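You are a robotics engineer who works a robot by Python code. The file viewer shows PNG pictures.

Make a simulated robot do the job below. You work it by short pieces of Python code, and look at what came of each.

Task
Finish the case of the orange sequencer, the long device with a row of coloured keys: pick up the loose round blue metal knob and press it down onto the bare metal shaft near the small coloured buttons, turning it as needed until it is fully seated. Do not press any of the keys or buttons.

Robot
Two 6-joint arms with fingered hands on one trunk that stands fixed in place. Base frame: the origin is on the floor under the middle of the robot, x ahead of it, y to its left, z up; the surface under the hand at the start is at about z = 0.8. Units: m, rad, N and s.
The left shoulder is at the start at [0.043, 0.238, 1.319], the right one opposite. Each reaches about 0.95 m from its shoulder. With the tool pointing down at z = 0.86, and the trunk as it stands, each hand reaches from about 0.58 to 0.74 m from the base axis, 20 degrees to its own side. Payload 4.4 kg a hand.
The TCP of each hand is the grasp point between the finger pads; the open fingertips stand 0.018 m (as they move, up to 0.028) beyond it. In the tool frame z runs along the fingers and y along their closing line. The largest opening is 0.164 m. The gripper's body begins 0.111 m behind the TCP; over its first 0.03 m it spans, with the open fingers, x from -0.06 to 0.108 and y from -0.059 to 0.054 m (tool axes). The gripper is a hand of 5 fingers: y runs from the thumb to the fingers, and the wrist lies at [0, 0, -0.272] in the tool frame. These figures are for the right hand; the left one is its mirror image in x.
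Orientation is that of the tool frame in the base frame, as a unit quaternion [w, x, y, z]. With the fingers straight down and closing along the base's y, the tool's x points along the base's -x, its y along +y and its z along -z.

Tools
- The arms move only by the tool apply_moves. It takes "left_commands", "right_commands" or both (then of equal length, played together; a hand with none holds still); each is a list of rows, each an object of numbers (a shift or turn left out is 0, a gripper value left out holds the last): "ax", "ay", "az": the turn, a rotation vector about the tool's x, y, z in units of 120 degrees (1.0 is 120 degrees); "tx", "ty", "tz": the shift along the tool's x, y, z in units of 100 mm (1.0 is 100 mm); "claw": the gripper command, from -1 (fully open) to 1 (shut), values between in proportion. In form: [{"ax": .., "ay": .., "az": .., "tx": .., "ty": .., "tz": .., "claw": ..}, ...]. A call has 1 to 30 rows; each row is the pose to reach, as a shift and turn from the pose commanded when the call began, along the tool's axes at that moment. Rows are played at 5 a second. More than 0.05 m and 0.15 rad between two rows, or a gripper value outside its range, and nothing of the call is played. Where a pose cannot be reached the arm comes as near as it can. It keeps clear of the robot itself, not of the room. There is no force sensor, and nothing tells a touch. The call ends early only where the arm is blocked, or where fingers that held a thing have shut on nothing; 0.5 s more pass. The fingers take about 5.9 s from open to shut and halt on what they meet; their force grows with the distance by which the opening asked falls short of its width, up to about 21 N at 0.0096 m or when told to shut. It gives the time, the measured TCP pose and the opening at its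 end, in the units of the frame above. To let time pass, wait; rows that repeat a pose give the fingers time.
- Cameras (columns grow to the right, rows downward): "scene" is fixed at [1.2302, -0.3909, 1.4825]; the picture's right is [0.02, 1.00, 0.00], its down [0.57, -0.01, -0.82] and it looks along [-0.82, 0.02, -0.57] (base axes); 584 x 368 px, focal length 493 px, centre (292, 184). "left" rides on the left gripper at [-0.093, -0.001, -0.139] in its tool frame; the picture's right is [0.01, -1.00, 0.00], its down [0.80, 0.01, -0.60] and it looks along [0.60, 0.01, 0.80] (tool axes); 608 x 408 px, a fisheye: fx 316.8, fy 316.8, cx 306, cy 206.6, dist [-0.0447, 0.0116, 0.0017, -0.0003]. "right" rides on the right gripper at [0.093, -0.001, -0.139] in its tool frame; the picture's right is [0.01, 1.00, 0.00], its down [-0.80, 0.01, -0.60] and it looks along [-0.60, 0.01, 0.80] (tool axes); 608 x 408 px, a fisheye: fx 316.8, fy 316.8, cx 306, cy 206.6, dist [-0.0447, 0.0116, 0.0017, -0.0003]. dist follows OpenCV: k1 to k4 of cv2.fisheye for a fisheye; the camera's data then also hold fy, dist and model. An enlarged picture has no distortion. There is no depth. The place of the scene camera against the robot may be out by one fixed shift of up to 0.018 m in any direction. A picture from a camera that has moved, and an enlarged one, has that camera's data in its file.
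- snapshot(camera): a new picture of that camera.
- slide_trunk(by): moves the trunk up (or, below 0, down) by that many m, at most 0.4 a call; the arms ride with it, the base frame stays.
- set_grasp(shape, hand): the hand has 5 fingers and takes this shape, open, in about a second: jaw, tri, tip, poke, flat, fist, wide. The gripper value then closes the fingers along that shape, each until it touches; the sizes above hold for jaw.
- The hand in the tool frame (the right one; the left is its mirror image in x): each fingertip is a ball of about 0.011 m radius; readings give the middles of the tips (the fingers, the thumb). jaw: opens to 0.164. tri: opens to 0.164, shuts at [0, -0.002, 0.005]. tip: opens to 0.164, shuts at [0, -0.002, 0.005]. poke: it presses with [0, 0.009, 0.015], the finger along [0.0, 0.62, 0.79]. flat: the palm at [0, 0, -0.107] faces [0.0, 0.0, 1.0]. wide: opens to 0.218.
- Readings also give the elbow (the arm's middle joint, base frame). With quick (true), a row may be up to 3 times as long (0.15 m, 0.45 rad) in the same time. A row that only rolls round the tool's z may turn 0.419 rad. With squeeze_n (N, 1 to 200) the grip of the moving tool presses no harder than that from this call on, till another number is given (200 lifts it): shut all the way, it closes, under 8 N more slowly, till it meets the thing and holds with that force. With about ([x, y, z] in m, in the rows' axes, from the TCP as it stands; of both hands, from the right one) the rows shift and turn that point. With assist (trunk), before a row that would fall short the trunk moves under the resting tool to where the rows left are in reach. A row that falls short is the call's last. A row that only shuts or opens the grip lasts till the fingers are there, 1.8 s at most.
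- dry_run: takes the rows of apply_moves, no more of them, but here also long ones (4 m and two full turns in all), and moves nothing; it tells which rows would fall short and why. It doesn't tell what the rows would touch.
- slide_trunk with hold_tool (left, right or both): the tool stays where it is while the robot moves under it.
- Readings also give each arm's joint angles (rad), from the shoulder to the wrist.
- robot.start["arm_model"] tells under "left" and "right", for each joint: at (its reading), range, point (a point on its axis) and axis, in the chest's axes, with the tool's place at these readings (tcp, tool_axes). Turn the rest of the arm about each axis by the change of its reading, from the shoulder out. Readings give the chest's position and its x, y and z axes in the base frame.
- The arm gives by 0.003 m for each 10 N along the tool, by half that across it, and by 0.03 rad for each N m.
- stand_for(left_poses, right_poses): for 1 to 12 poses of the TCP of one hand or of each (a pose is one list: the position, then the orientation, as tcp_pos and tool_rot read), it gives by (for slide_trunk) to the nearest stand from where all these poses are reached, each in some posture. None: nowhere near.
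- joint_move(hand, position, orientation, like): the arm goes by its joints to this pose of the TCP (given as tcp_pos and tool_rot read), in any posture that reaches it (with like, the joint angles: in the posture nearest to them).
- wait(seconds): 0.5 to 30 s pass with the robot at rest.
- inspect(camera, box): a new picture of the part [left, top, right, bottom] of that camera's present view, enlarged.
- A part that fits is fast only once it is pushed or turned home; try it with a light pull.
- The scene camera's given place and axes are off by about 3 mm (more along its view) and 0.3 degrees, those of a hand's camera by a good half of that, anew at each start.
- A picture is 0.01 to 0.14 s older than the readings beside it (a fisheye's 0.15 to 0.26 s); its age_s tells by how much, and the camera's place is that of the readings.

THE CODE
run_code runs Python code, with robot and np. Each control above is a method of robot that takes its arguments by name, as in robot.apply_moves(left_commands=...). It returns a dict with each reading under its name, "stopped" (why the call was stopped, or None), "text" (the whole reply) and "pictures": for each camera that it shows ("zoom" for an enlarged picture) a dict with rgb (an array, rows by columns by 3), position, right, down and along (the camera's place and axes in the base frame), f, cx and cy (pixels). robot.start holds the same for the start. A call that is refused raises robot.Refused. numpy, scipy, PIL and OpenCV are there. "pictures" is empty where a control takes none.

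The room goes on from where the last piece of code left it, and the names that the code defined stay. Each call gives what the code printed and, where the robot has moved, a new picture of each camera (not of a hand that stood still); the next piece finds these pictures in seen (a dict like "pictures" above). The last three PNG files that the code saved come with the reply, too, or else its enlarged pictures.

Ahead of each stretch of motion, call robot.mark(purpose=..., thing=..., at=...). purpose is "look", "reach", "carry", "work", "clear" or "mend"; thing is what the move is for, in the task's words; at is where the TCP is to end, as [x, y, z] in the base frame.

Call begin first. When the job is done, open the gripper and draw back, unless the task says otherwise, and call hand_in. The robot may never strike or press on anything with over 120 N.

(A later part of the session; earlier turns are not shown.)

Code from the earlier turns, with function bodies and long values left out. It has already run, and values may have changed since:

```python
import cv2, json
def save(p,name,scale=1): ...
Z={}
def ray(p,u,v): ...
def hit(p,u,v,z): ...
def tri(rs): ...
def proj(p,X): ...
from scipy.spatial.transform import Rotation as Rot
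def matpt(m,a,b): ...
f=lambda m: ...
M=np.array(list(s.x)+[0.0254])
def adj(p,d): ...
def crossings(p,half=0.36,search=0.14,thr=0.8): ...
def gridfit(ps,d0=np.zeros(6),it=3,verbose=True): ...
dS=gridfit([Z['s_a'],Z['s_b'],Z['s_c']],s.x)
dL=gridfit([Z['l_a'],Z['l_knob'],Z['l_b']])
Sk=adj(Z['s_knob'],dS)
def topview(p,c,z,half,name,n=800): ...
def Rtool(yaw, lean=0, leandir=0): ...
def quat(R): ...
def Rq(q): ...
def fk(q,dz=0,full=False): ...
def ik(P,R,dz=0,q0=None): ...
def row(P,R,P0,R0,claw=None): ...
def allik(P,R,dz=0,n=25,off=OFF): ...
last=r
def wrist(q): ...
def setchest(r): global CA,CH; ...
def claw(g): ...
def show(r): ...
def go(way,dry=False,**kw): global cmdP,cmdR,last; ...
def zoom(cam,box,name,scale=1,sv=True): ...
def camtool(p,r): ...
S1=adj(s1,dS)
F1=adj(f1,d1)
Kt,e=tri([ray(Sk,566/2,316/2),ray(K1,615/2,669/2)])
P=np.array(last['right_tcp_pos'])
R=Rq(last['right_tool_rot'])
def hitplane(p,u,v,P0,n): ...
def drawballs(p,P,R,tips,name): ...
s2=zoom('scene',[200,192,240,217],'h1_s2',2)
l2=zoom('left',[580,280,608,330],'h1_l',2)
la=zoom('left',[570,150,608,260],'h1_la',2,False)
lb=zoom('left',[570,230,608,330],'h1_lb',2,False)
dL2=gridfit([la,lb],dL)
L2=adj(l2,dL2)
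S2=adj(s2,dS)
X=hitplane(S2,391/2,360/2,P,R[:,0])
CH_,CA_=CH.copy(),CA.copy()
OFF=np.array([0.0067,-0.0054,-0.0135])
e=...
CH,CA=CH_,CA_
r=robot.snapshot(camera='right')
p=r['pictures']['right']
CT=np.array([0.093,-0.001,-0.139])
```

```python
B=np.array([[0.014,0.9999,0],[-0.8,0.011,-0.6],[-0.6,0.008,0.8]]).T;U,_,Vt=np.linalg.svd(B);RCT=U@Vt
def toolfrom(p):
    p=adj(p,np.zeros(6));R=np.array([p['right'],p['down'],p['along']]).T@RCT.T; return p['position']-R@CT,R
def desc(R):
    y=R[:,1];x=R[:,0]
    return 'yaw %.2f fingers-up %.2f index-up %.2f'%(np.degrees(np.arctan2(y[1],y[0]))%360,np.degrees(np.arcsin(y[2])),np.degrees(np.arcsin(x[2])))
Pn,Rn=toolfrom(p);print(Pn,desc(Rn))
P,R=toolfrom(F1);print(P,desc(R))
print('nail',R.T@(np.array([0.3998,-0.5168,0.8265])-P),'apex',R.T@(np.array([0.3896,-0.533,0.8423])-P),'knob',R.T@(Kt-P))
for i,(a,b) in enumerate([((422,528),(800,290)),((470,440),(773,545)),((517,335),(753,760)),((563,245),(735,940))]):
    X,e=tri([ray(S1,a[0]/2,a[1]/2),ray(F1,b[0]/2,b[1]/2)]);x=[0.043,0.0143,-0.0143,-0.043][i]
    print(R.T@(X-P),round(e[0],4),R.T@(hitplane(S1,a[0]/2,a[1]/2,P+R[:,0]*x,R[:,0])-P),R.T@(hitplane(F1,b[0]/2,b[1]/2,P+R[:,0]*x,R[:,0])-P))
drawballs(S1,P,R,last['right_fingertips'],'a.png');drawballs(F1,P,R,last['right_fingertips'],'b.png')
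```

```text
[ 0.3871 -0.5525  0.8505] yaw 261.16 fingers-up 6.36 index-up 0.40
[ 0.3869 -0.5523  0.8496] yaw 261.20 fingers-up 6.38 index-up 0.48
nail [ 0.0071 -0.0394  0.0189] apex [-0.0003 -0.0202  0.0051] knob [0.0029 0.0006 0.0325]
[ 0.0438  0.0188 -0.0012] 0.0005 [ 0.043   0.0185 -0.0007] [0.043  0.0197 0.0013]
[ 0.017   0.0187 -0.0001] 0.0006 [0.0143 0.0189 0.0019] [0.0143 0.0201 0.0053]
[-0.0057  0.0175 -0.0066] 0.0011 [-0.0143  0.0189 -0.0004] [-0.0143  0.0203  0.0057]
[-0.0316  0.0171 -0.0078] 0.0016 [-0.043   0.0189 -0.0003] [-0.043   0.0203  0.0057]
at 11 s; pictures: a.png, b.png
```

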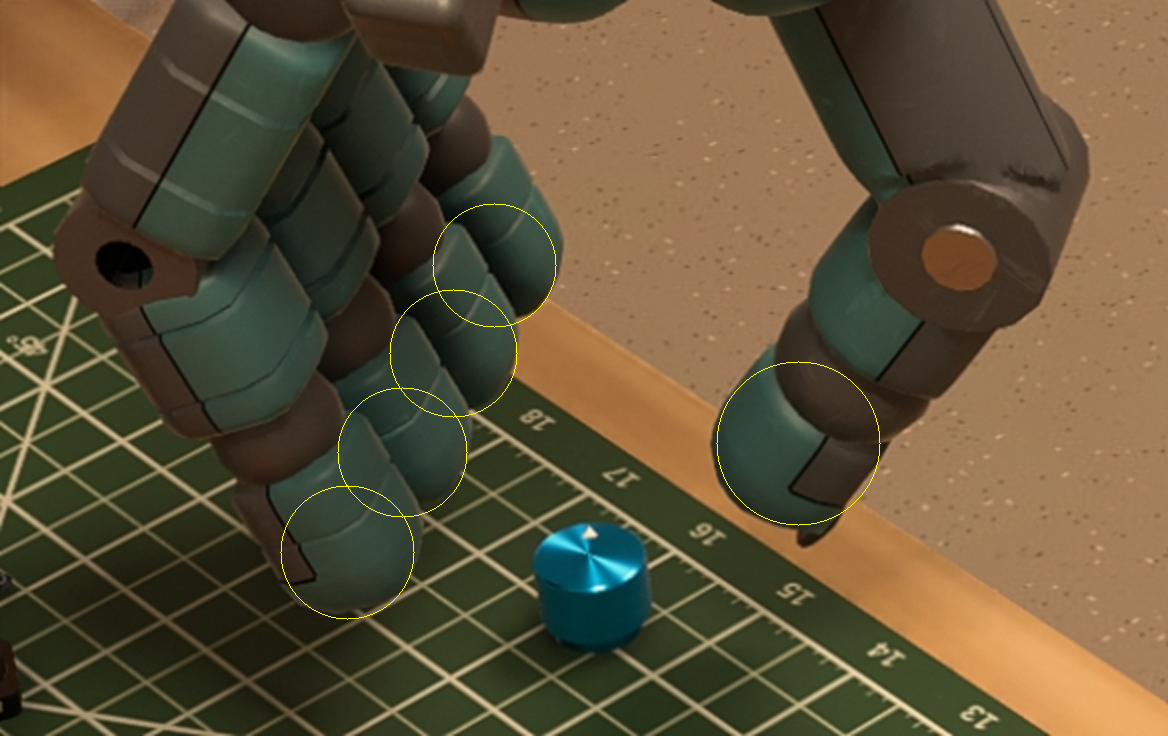

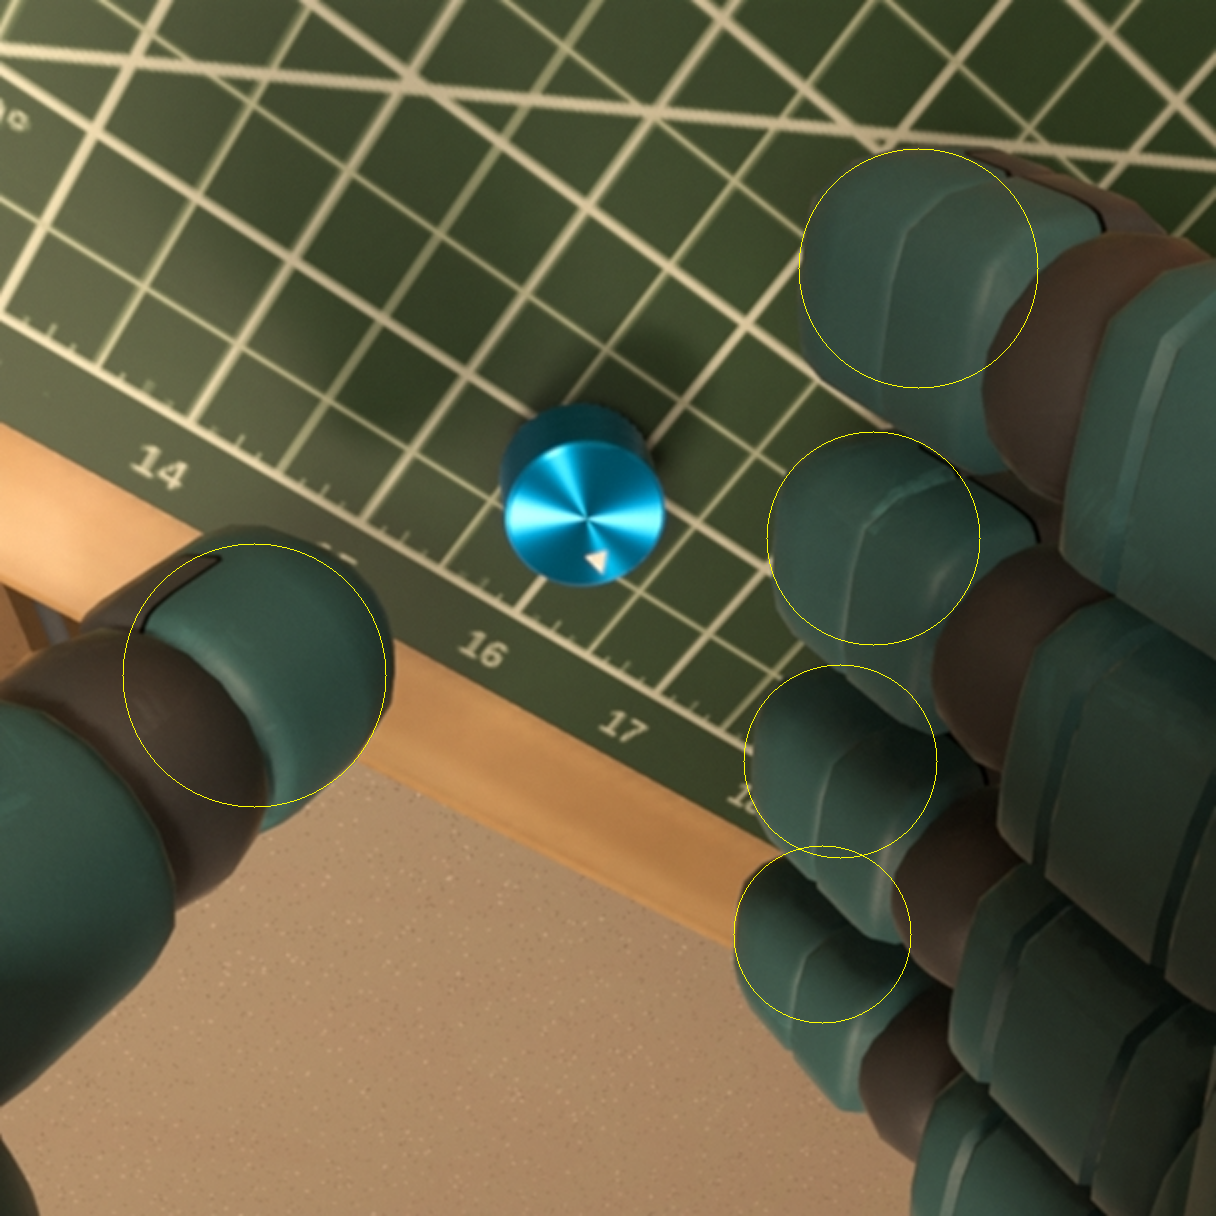

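```python
from scipy.spatial.transform import Slerp
def line(P0,R0,P1,R1,n,c0=None,c1=None,ease=True):
    sl=Slerp([0,1],Rot.from_matrix([R0,R1]));w=[]
    for k in range(1,n+1):
        s=k/n; e=(1-np.cos(np.pi*s))/2 if ease else s
        w.append((P0+(np.array(P1)-P0)*e,sl(min(e,1)).as_matrix(),None if c1 is None else c0+(c1-c0)*s))
    return w
def locate(boxes=([130,0,330,170],[290,0,490,170],[60,60,260,260]),d0=np.zeros(6),tag='g'):
    gs=[zoom('right',b,tag+str(i),1,False) for i,b in enumerate(boxes)]
    d=gridfit(gs,d0); P,R=toolfrom(adj(gs[0],d)); Pn,Rn=toolfrom(gs[0])
    print('tool',P,desc(R),'| nominal',Pn); return d,P,R
cmdP,cmdR=P,R
GR=Rtool(264,2.5,264); GP=np.array([Kt[0],Kt[1],0.8228])-np.r_[(GR@[0,0.001,0.005])[:2],0]
print(GP)
robot.mark(purpose='reach',thing='blue knob',at=GP.tolist())
go(line(cmdP,cmdR,GP,GR,8,claw(0.04),claw(0.03)))
d2,P,R=locate()
print('knob in tool',R.T@(Kt-P))
zoom('right',[226,110,386,270],'h2_f',2);zoom('scene',[172,192,236,232],'h2_s',2);zoom('left',[580,280,608,330],'h2_l',1.5);
```

```text
[ 0.3895 -0.5557  0.8228]
t 13.1 stopped None 
 P [0.3903, -0.5575, 0.8259] cmd [ 0.3895 -0.5557  0.8228] 
 rot err deg [0.1  0.1  0.15] gap 0.0308 
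 tips [[0.0434, 0.0264, 0.0059], [0.0145, 0.0248, 0.0059], [-0.0143, 0.0261, 0.0063], [-0.0431, 0.0264, 0.0063], [0.0004, -0.0289, 0.0031]] 
 q [0.01, 1.34, 0.0, 1.805, -1.848, 1.604, -1.239] chest [0.0182, -0.007, 1.183]
["right joints allow a turn about the tool's z of: [4.189, -1.745]"]
n [2, 7] rms 0.178 d mm/mrad [-1.97  0.66 -0.67 -0.55 -7.75  2.23]
tool [ 0.3898 -0.5555  0.8232] yaw 264.21 fingers-up 2.54 index-up 0.42 | nominal [ 0.3907 -0.5559  0.8246]
knob in tool [-0.0003  0.0012  0.0058]
at 13 s; pictures: scene, right, h2_f.png, h2_s.png, h2_l.png
```

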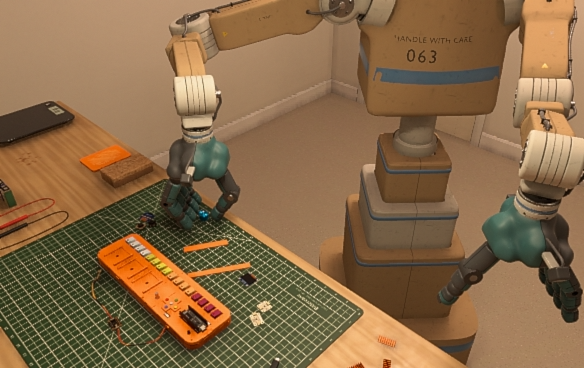

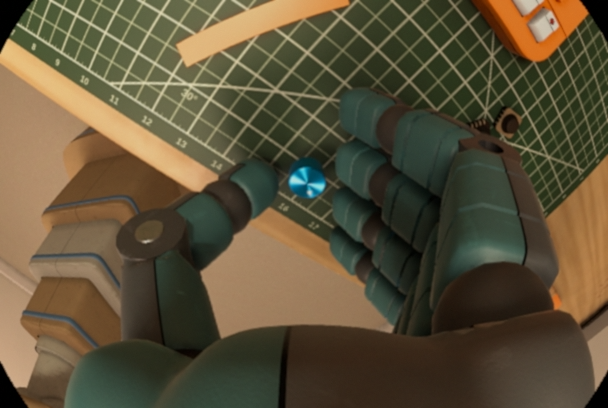

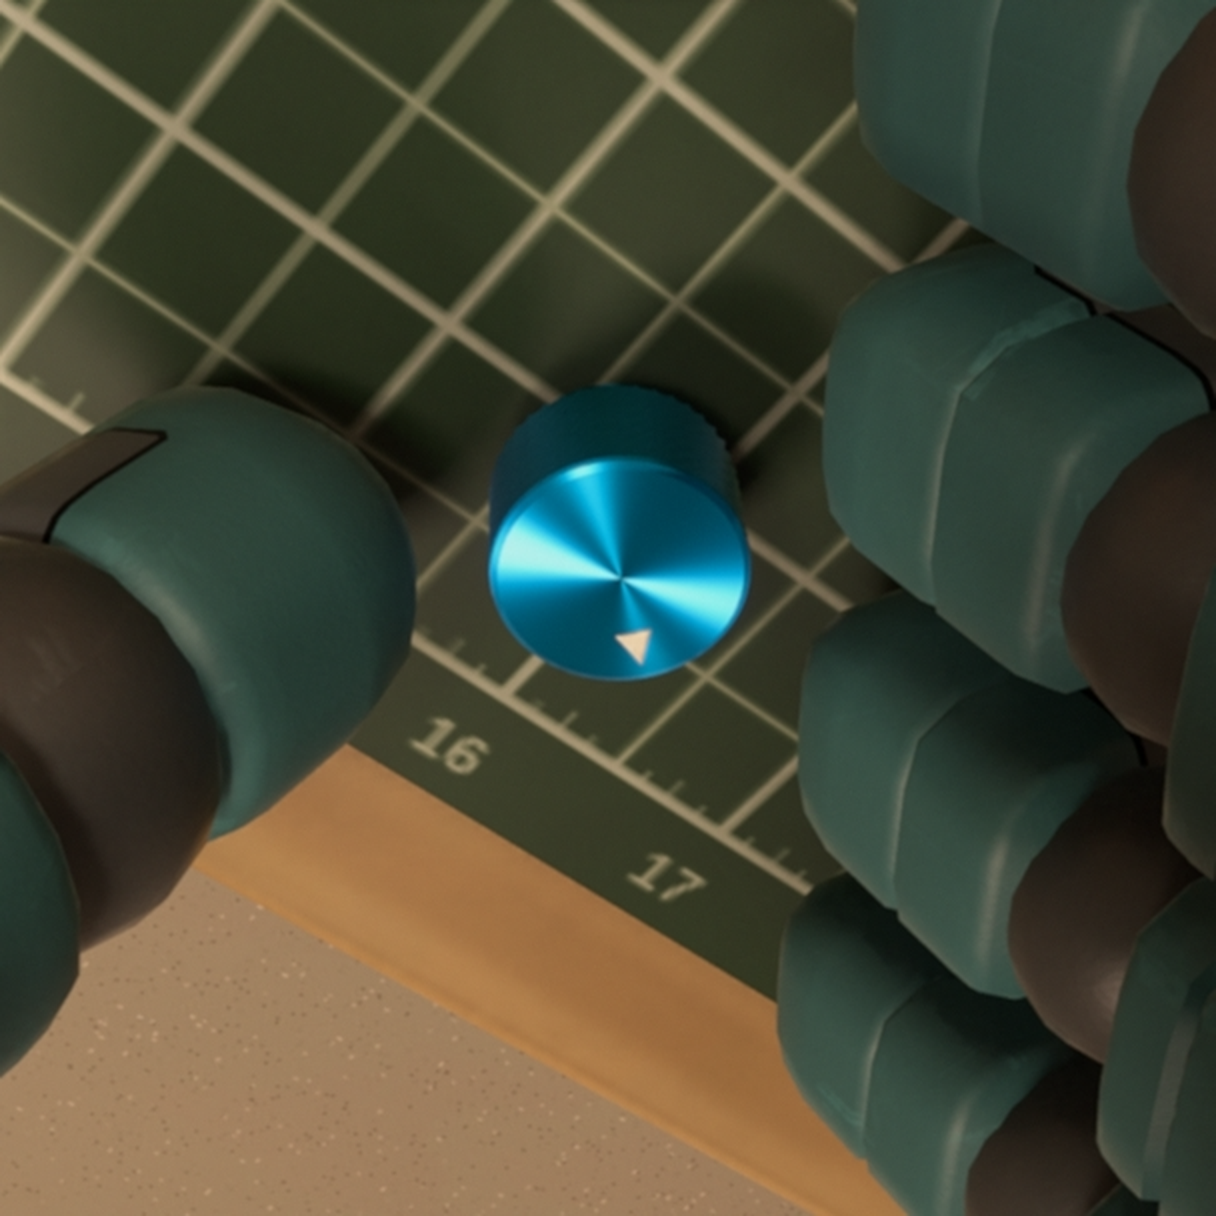

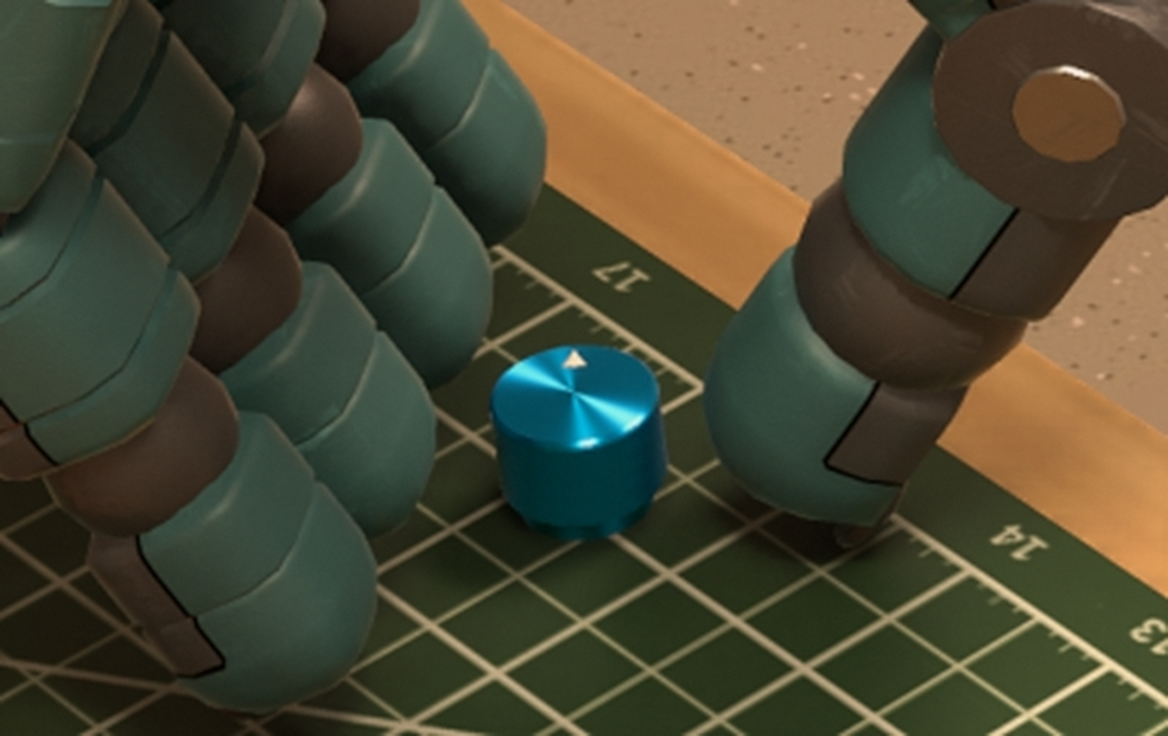

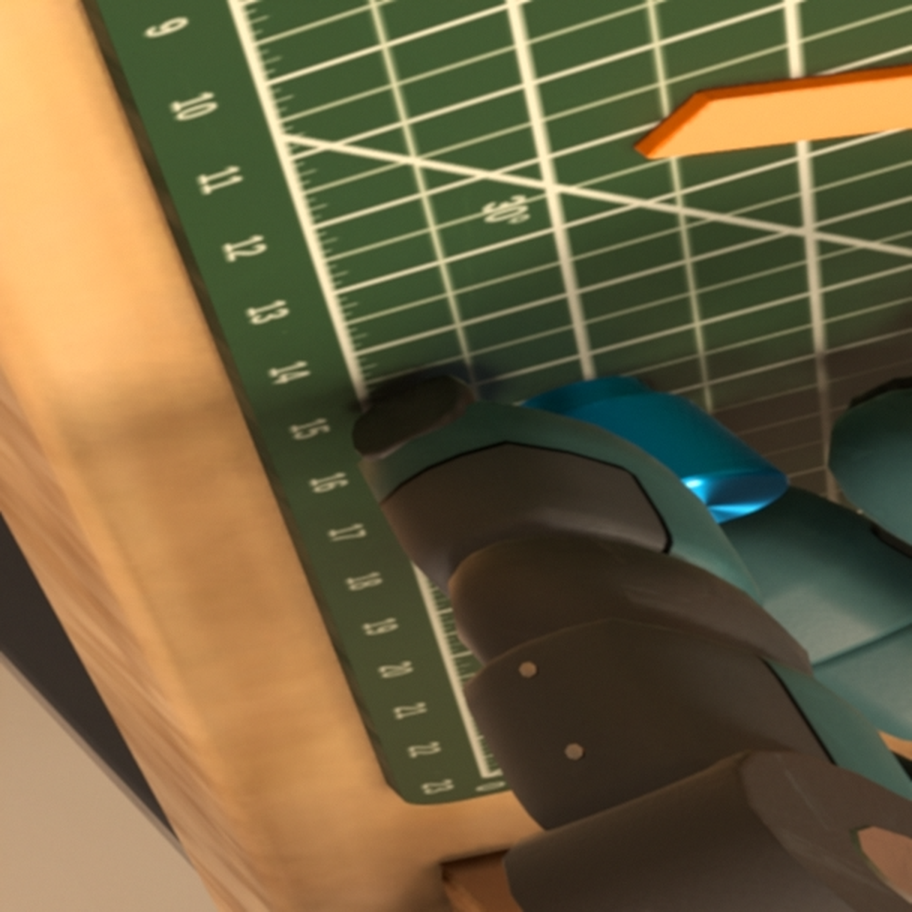

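```python
print(tri([ray(adj(Z['h2_s'],dS),846/2,548/2),ray(adj(Z['h2_l'],dL2),446/1.5,374/1.5)]), Z['h2_l']['position'],l2['position'])
def setpose(p,ref):
    q=dict(p)
    for k in ('position','right','down','along'): q[k]=ref[k]
    return q
print(tri([ray(adj(Z['h2_s'],dS),846/2,548/2),ray(setpose(Z['h2_l'],L2),446/1.5,374/1.5)]))
def crossings(p,half=0.25,search=0.14,thr=0.8):
    g=np.asarray(p['rgb']).astype(np.float32); g=g[...,0]*0.5+g[...,1]*.3+g[...,2]*.2
    H,W=g.shape; st=0.0125
    n1=int(round(half/st));n2=n1+int(round(search/st));t=np.arange(-n1,n1+1)*st;t2=np.arange(-n2,n2+1)*st
    l=np.exp(-(t/0.04)**2); T=np.maximum(l[None,:],l[:,None]).astype(np.float32)
    out=[]
    for a in np.arange(0.5,23,0.5):
        for b in np.arange(0.5,17,0.5):
            X=matpt(M,a,b)
            if (X-p['position'])@p['along']<0.02: continue
            c=proj(p,X)
            if not(5<c[0]<W-5 and 5<c[1]<H-5): continue
            A,B=np.meshgrid(a+t2,b+t2); uv=proj(p,matpt(M,A.ravel(),B.ravel())).astype(np.float32)-0.5
            if uv.min()<0 or uv[:,0].max()>W-1 or uv[:,1].max()>H-1: continue
            pt=cv2.remap(g,uv[:,0].reshape(A.shape),uv[:,1].reshape(A.shape),cv2.INTER_CUBIC)
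            r=cv2.matchTemplate(pt,T,cv2.TM_CCOEFF_NORMED); j,i=np.unravel_index(r.argmax(),r.shape)
            if r[j,i]<thr or i in(0,r.shape[1]-1) or j in(0,r.shape[0]-1): continue
            di=0.5*(r[j,i-1]-r[j,i+1])/(r[j,i-1]-2*r[j,i]+r[j,i+1]); dj=0.5*(r[j-1,i]-r[j+1,i])/(r[j-1,i]-2*r[j,i]+r[j+1,i])
            m=(r.shape[0]-1)/2
            out.append((X,proj(p,matpt(M,a+(i+di-m)*st,b+(j+dj-m)*st))))
    return out
d2,P,R=locate(d0=d2)
F2=adj(Z['h2_f'],d2)
print(tri([ray(Sk,283,158),ray(F2,622/2,579/2),ray(L2,937/2,678/2)]), hit(F2,311,289.5,0.8174))
k2=zoom('right',[257,127,357,227],'h2_k',2);K2=adj(k2,d2)
```

```text
(array([ 0.4014, -0.5247,  0.8028]), [np.float64(0.00015780146091351412), np.float64(0.0001578014609136519)]) [ 0.7543 -0.0099  0.9847] [ 0.754  -0.0099  0.9849]
(array([ 0.4012, -0.5246,  0.8028]), [np.float64(5.171582023344573e-06), np.float64(5.171582023542576e-06)])
n [20, 34, 8] rms 0.32 d mm/mrad [-1.3   0.47 -0.75 -0.13 -4.4   0.96]
tool [ 0.39   -0.5555  0.8235] yaw 264.15 fingers-up 2.54 index-up 0.23 | nominal [ 0.3907 -0.5559  0.8246]
(array([ 0.3891, -0.557 ,  0.8174]), [np.float64(9.479999157874115e-05), np.float64(0.0001400220877814832), np.float64(0.00019327780096606423)]) [ 0.3893 -0.5571  0.8174]
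at 13 s; pictures: h2_k.png
```

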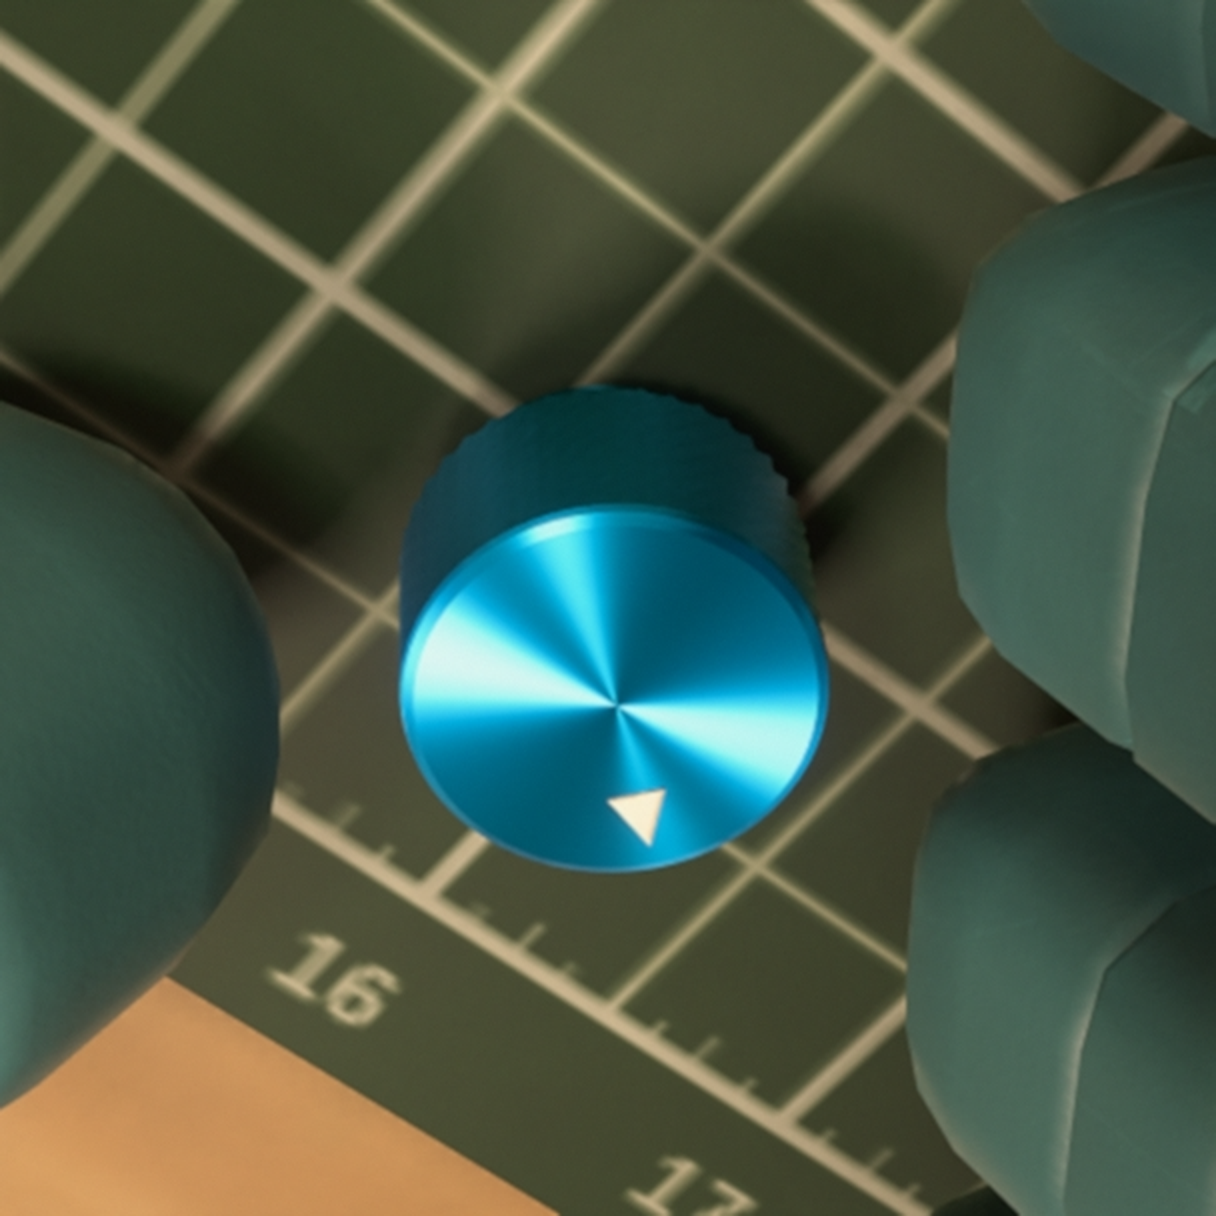

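```python
Kt=np.array([0.3893,-0.557,0.8174])
GP2=cmdP+[0,0,-0.0008]
robot.mark(purpose='reach',thing='blue knob',at=GP2.tolist())
go([(GP2,cmdR,claw(0.025)),(GP2,cmdR,1.0)])
d3,P,R=locate()
k3=zoom('right',[257,127,357,227],'h3_k',2);zoom('scene',[172,192,236,232],'h3_s',2);
```

```text
t 15.6 stopped None 
 P [0.3894, -0.5569, 0.825] cmd [ 0.3895 -0.5557  0.822 ] 
 rot err deg [-0.02 -0.01  0.27] gap 0.0094 
 tips [[0.043, 0.0121, 0.006], [0.0141, 0.0115, 0.0065], [-0.014, 0.0118, 0.0061], [-0.0426, 0.0122, 0.006], [0.0002, -0.0202, 0.0031]] 
 q [0.007, 1.34, 0.0, 1.806, -1.848, 1.602, -1.239] chest [0.0181, -0.0071, 1.183]
["right joints allow a turn about the tool's z of: [4.189, -1.745]"]
n [20, 32, 9] rms 0.324 d mm/mrad [ 0.27  1.89 -1.63  1.55 -3.96  2.29]
tool [ 0.3899 -0.5553  0.8226] yaw 264.18 fingers-up 2.45 index-up 0.17 | nominal [ 0.3891 -0.5572  0.8246]
at 16 s; pictures: scene, right, h3_k.png, h3_s.png
```

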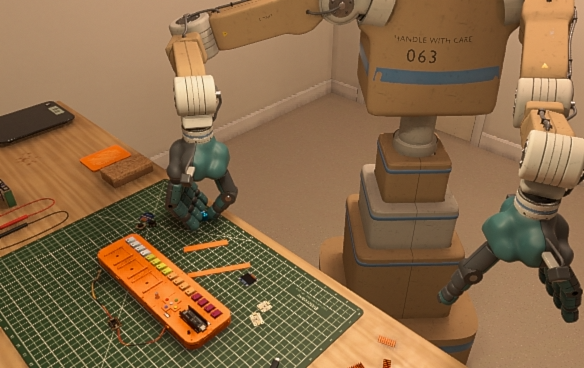

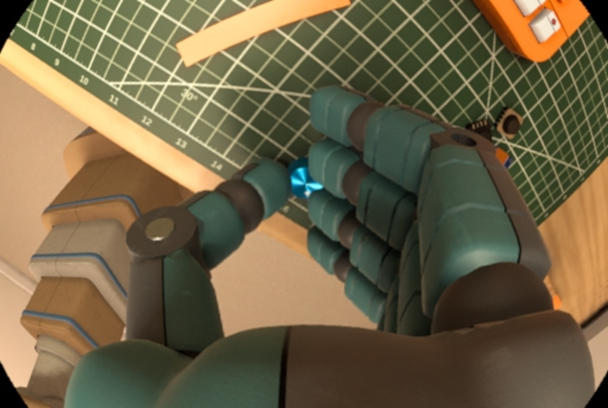

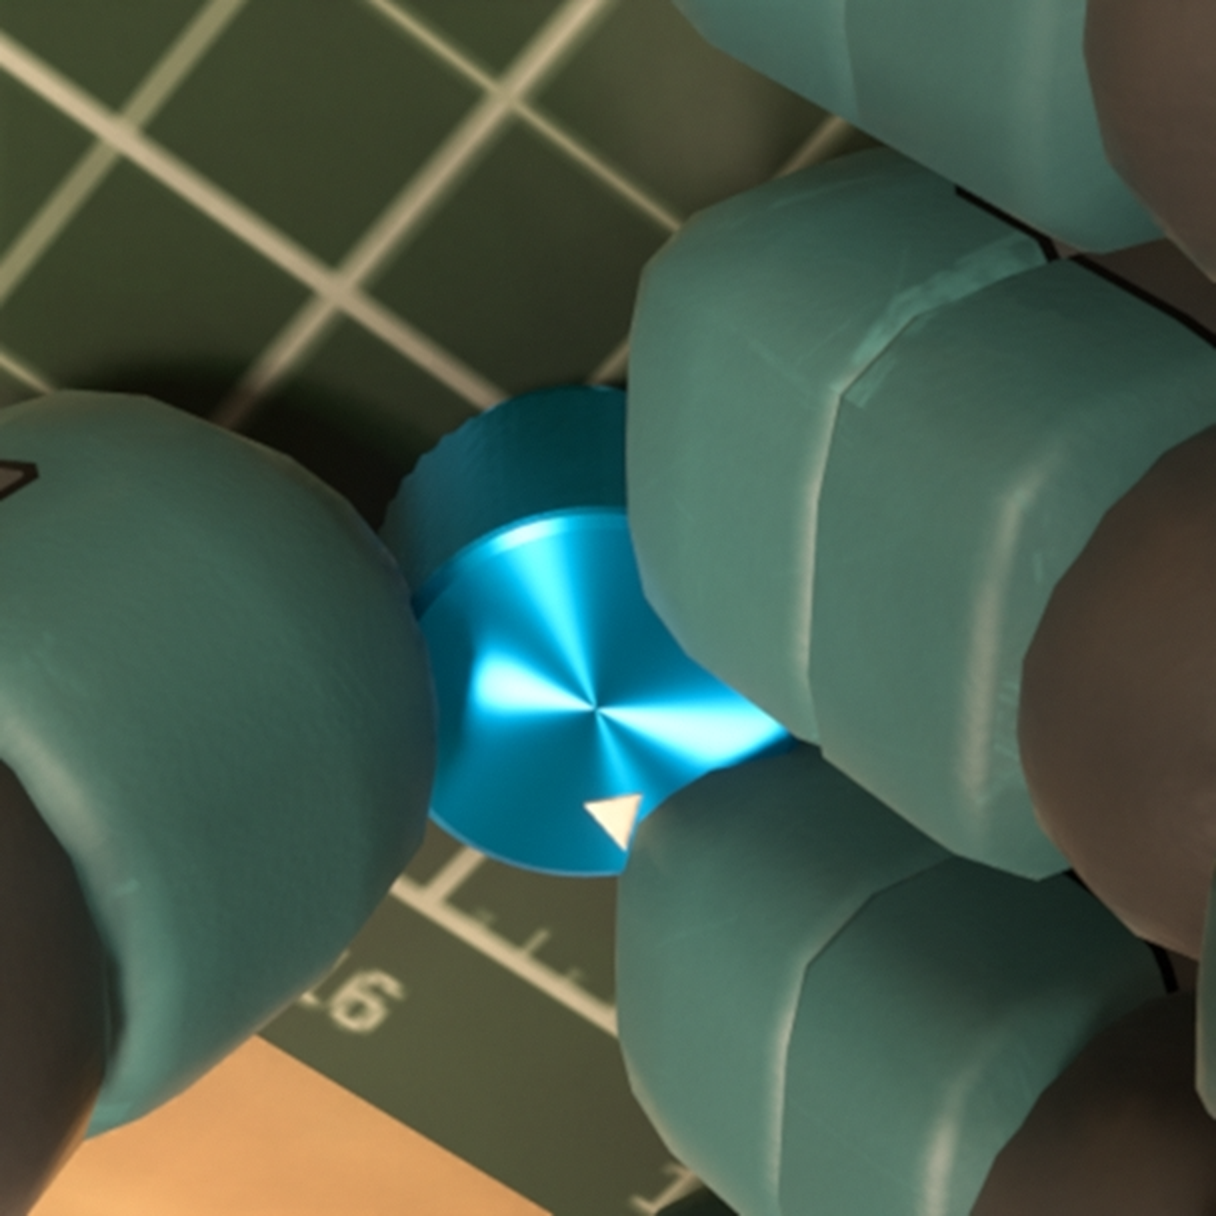

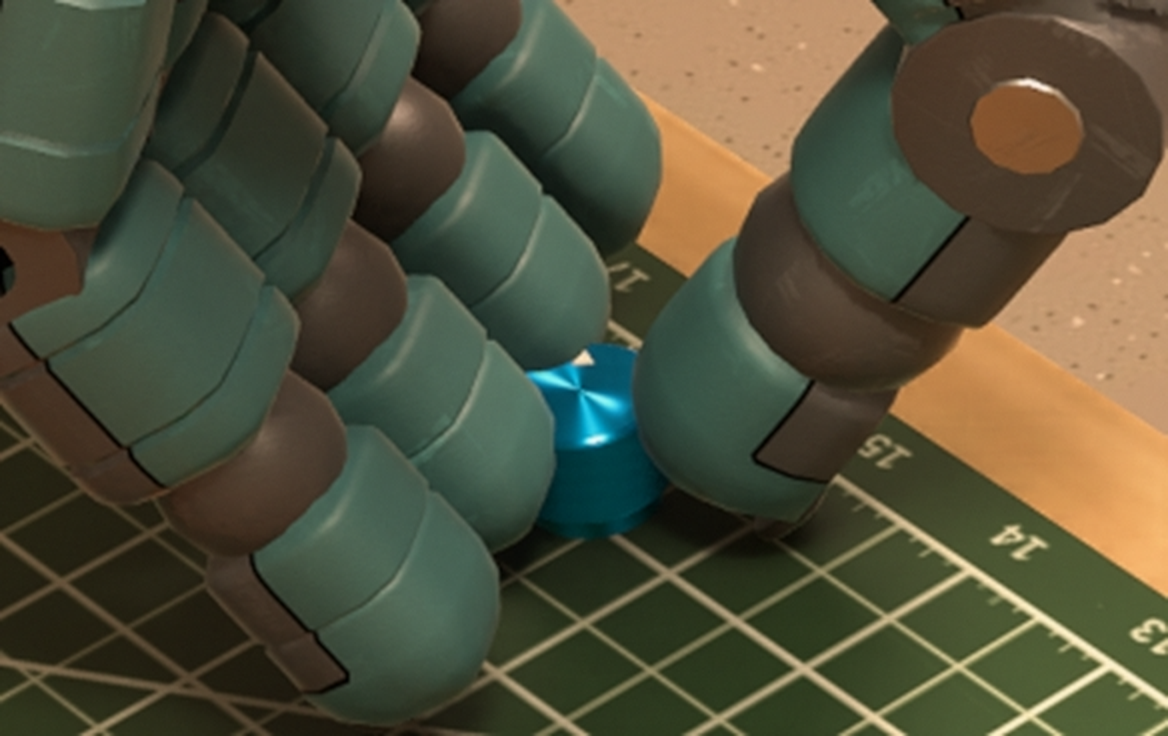

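```python
K3=adj(k3,d3)
c=hit(K3,597/2,709/2,0.8174);pt=hit(K3,626/2,851/2,0.8174)-c;print(c,R.T@(c-P),np.degrees(np.arctan2(pt[1],pt[0]))%360)
print(tri([ray(K3,597/2,709/2),ray(adj(Z['h3_s'],dS),581/2,390/2)]))
cmdP,cmdR=P,R
YF=303.5
def bez(pts,s):
    pts=[np.array(p,float) for p in pts]
    while len(pts)>1: pts=[a+(b-a)*s for a,b in zip(pts,pts[1:])]
    return pts[0]
MP=np.array([0.60,-0.59,0.95])
N=20;way=[]
sl=Slerp([0,1],Rot.from_matrix([cmdR,Rtool(YF,2.5,YF)]))
for k in range(1,N+1):
    s=(1-np.cos(np.pi*k/N))/2
    way.append((bez([cmdP,cmdP+[0,0,0.12],[0.47,-0.57,0.95],MP],s),sl(np.clip((s-0.08)/0.92,0,1)).as_matrix(),None))
robot.mark(purpose='carry',thing='blue knob',at=[0.6366,-0.605,0.86])
if go(way,dry=True): go(way)
k4=zoom('right',[257,127,357,227],'h4_k',2)
```

```text
[ 0.3897 -0.5559  0.8174] [-0.0001  0.0004  0.0052] 184.72886143130626
(array([ 0.3906, -0.5559,  0.8188]), [np.float64(7.468185715259119e-05), np.float64(7.46818571524378e-05)])
right hand would fall short: row 14, 15 (row 14: joint 5 at its end (1 is at the shoulder); short by 0.011 m and 0.035 rad; another posture of the arm reaches the last pose; with assist the robot looks for a place from which the rows are in reach)
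right fingertips at the last pose, as now bent (base frame): [[0.643, -0.578, 0.946], [0.619, -0.594, 0.946], [0.595, -0.609, 0.946], [0.571, -0.625, 0.946], [0.589, -0.574, 0.948]]
at 16 s; pictures: scene, h4_k.png
```

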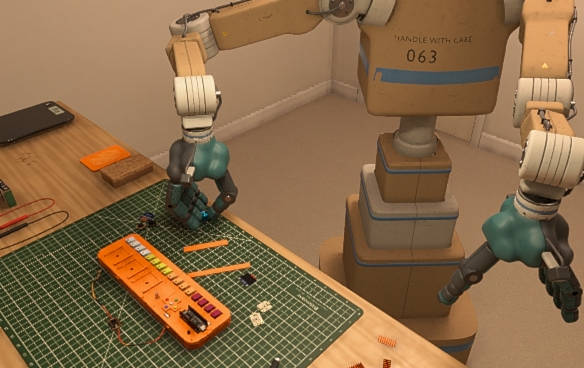

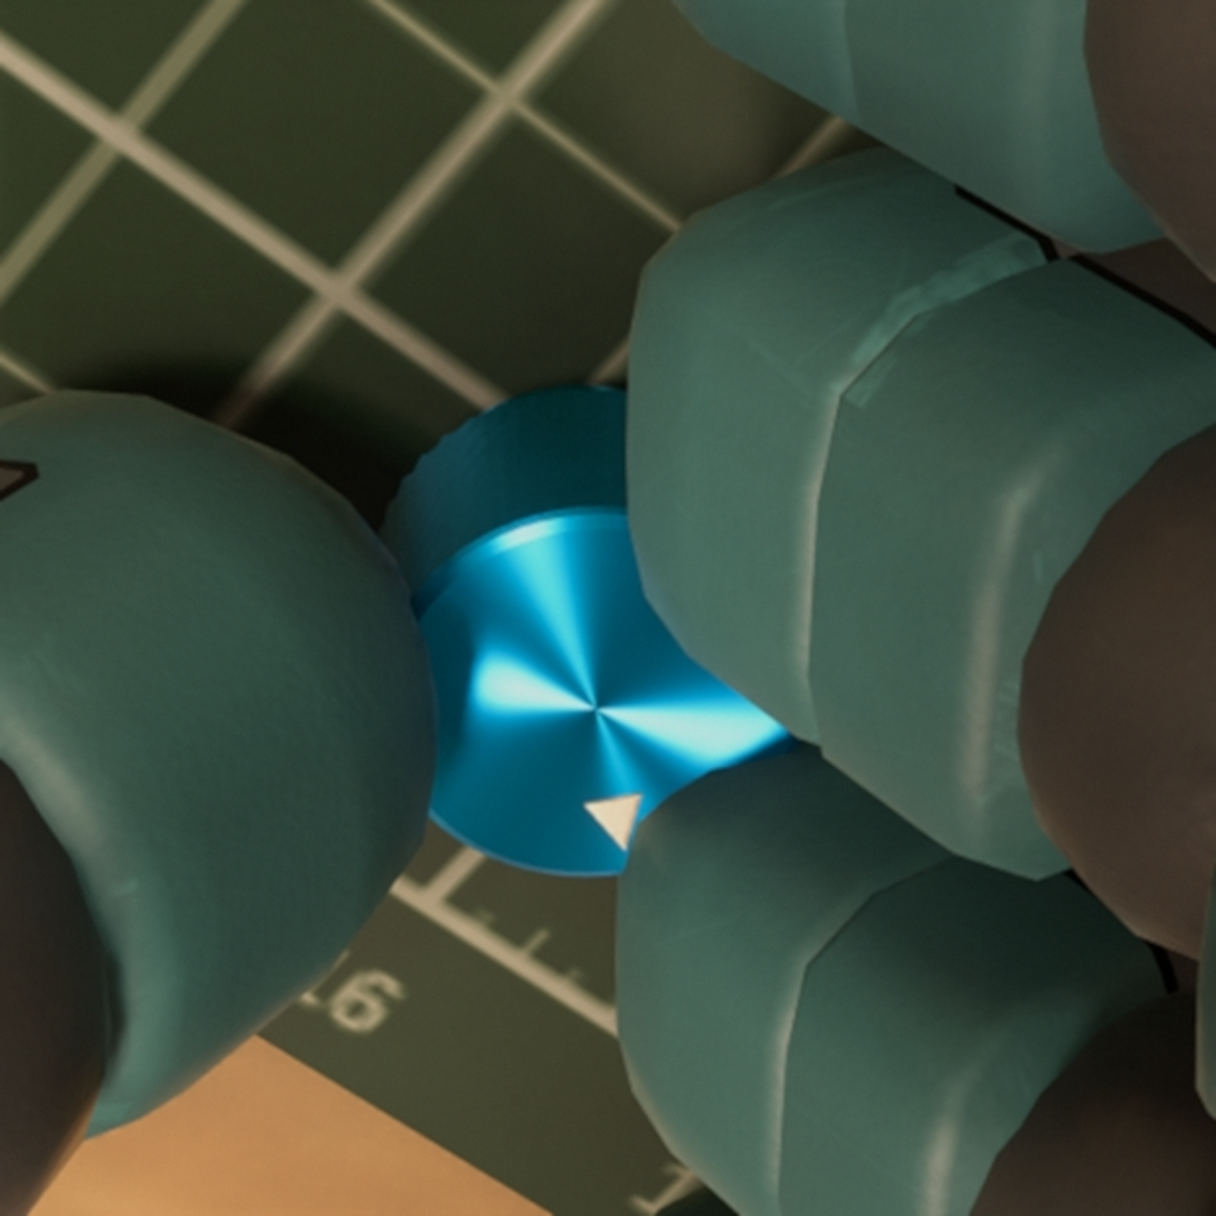

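```python
setchest(last);qn=np.array(last['right_joint angles']);OFF=cmdP-fk(qn)[0];ROFF=cmdR@fk(qn)[1].T;print(OFF)
q=qn
for i,(Pw,Rw,_) in enumerate(way):
    q,e=ik(Pw-OFF,ROFF.T@Rw,0,q);print(i+1,Pw.round(3),q.round(2),round(e,4))
for z in (0.87,0.88,0.9,0.92,0.94):
    print(z,end=' ');t=robot.dry_run(right_commands=[row(Pw,Rw,cmdP,cmdR) for Pw,Rw in [(cmdP+[0,0,0.05],cmdR),([0.5,-0.58,0.87],Rtool(290,2.5,290)),([0.6366,-0.605,0.87],Rtool(YF,2.5,YF)),([0.6366,-0.605,z],Rtool(YF,2.5,YF))]])['text'];print(t.split('\n')[0])
for z in (0.86,0.85,0.84,0.83):
    print(z,end=' ');t=robot.dry_run(right_commands=[row(Pw,Rw,cmdP,cmdR) for Pw,Rw in [(cmdP+[0,0,0.05],cmdR),([0.5,-0.58,0.87],Rtool(290,2.5,290)),([0.6366,-0.605,0.87],Rtool(YF,2.5,YF)),([0.6366,-0.605,z],Rtool(YF,2.5,YF))]])['text'];print(t.split('\n')[0],ik(np.array([0.6366,-0.605,z])-OFF,ROFF.T@Rtool(YF,2.5,YF),0,q))
```

```text
[ 0.005  -0.0015 -0.0076]
1 [ 0.39  -0.555  0.825] [ 0.01  1.35  0.    1.81 -1.84  1.6  -1.24] 0.0
2 [ 0.39  -0.555  0.831] [ 0.01  1.37  0.    1.81 -1.82  1.6  -1.23] 0.0
3 [ 0.391 -0.555  0.841] [ 0.01  1.4   0.    1.82 -1.79  1.59 -1.23] 0.0
4 [ 0.392 -0.556  0.854] [ 0.02  1.43  0.    1.82 -1.76  1.59 -1.23] 0.0
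5 [ 0.395 -0.556  0.868] [ 0.03  1.46  0.    1.81 -1.72  1.6  -1.27] 0.0
6 [ 0.4   -0.557  0.883] [ 0.06  1.48  0.    1.8  -1.7   1.62 -1.31] 0.0
7 [ 0.407 -0.558  0.898] [ 0.11  1.48  0.    1.78 -1.69  1.66 -1.37] 0.0
8 [ 0.417 -0.56   0.911] [ 0.17  1.45  0.    1.75 -1.71  1.72 -1.44] 0.0
9 [ 0.43  -0.562  0.922] [ 0.25  1.4   0.    1.71 -1.75  1.79 -1.52] 0.0
10 [ 0.446 -0.565  0.931] [ 0.34  1.34  0.    1.66 -1.81  1.87 -1.61] 0.0
11 [ 0.464 -0.568  0.938] [ 0.43  1.27  0.    1.59 -1.89  1.93 -1.71] 0.0
12 [ 0.484 -0.572  0.943] [ 0.51  1.21  0.    1.51 -1.98  1.99 -1.82] 0.0
13 [ 0.505 -0.575  0.946] [ 0.58  1.15  0.    1.43 -2.06  2.01 -1.93] 0.0029
14 [ 0.526 -0.578  0.948] [ 0.65  1.11  0.    1.35 -2.13  2.01 -2.03] 0.007
15 [ 0.546 -0.582  0.949] [ 0.72  1.06  0.    1.26 -2.22  2.01 -2.14] 0.0085
16 [ 0.564 -0.584  0.95 ] [ 0.8   1.01  0.    1.15 -2.31  2.01 -2.24] 0.0066
17 [ 0.579 -0.587  0.95 ] [ 0.87  0.97  0.    1.05 -2.39  2.01 -2.32] 0.0018
18 [ 0.591 -0.589  0.95 ] [ 0.92  0.95  0.    0.98 -2.44  1.99 -2.38] 0.0
19 [ 0.598 -0.59   0.95 ] [ 0.95  0.94  0.    0.93 -2.47  1.98 -2.42] 0.0
20 [ 0.6  -0.59  0.95] [ 0.96  0.93  0.    0.92 -2.48  1.97 -2.43] 0.0
0.87 every row is in reach
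0.88 every row is in reach
0.9 every row is in reach
0.92 every row is in reach
0.94 every row is in reach
0.86 every row is in reach (array([ 1.0908,  0.8201,  0.    ,  0.4537, -2.6469,  1.6546, -2.5927]), np.float64(1.7942534152333858e-13))
0.85 every row is in reach (array([ 1.0874,  0.813 ,  0.    ,  0.4336, -2.6488,  1.6309, -2.5974]), np.float64(3.191526391445799e-12))
0.84 every row is in reach (array([ 1.0867,  0.8057,  0.    ,  0.4083, -2.6517,  1.6048, -2.6035]), np.float64(8.77817856998609e-11))
0.83 right hand would fall short: row 4 (row 4: the arm is stretched; short by 0.01 m and 0.0 rad; the last pose is in reach with the trunk moved by -0.05 m; with assist the robot looks for a place from which the rows are in reach) (array([ 1.0898,  0.798 ,  0.    ,  0.3759, -2.6562,  1.5756, -2.6117]), np.float64(3.514992116388989e-09))
at 16 s; pictures: scene
```

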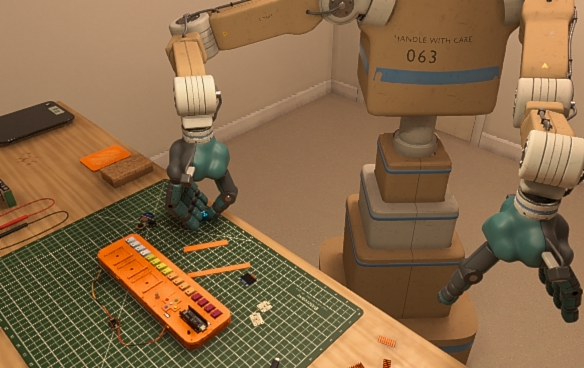

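```python
YF=304.5
MP=np.array([0.622,-0.602,0.94])
N=20;way=[]
sl=Slerp([0,1],Rot.from_matrix([cmdR,Rtool(YF,2.5,YF)]))
for k in range(1,N+1):
    s=(1-np.cos(np.pi*k/N))/2
    way.append((bez([cmdP,cmdP+[0,0,0.08],[0.50,-0.58,0.905],MP],s),sl(np.clip((s-0.08)/0.92,0,1)).as_matrix(),None))
robot.mark(purpose='carry',thing='blue knob',at=[0.6366,-0.605,0.86])
if go(way,dry=True):
    go(way)
    k4=zoom('right',[257,127,357,227],'h4_k',2)
    c=proj(adj(robot.start['pictures']['scene'],dS),cmdP+[0,0,-0.012]);zoom('scene',[c[0]-24,c[1]-15,c[0]+24,c[1]+15],'h4_s',2)
```

```text
every row is in reach
right fingertips at the last pose, as now bent (base frame): [[0.665, -0.589, 0.936], [0.641, -0.606, 0.936], [0.618, -0.622, 0.936], [0.594, -0.638, 0.936], [0.61, -0.586, 0.938]]
t 20.1 stopped stopped in row 20 (right hand): the held thing left the tool; the commanded pose is now the measured one 
 P [0.6223, -0.6049, 0.9417] cmd [ 0.622 -0.602  0.94 ] 
 rot err deg [ 0.08  0.44 -0.07] gap 0.0 
 tips [[0.0425, 0.0074, 0.0064], [0.0134, 0.0086, 0.0058], [-0.0138, 0.0077, 0.0069], [-0.043, 0.0085, 0.0055], [-0.0001, -0.0137, 0.0024]] 
 q [1.068, 0.899, 0.0, 0.703, -2.581, 1.883, -2.543] chest [0.0195, -0.0044, 1.1836]
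["right joints allow a turn about the tool's z of: [5.585, -0.349]", 'stopped in row 20 (right hand): the held thing left the tool; the commanded pose is now the measured one']
at 20 s; pictures: scene, right, h4_k.png, h4_s.png
```

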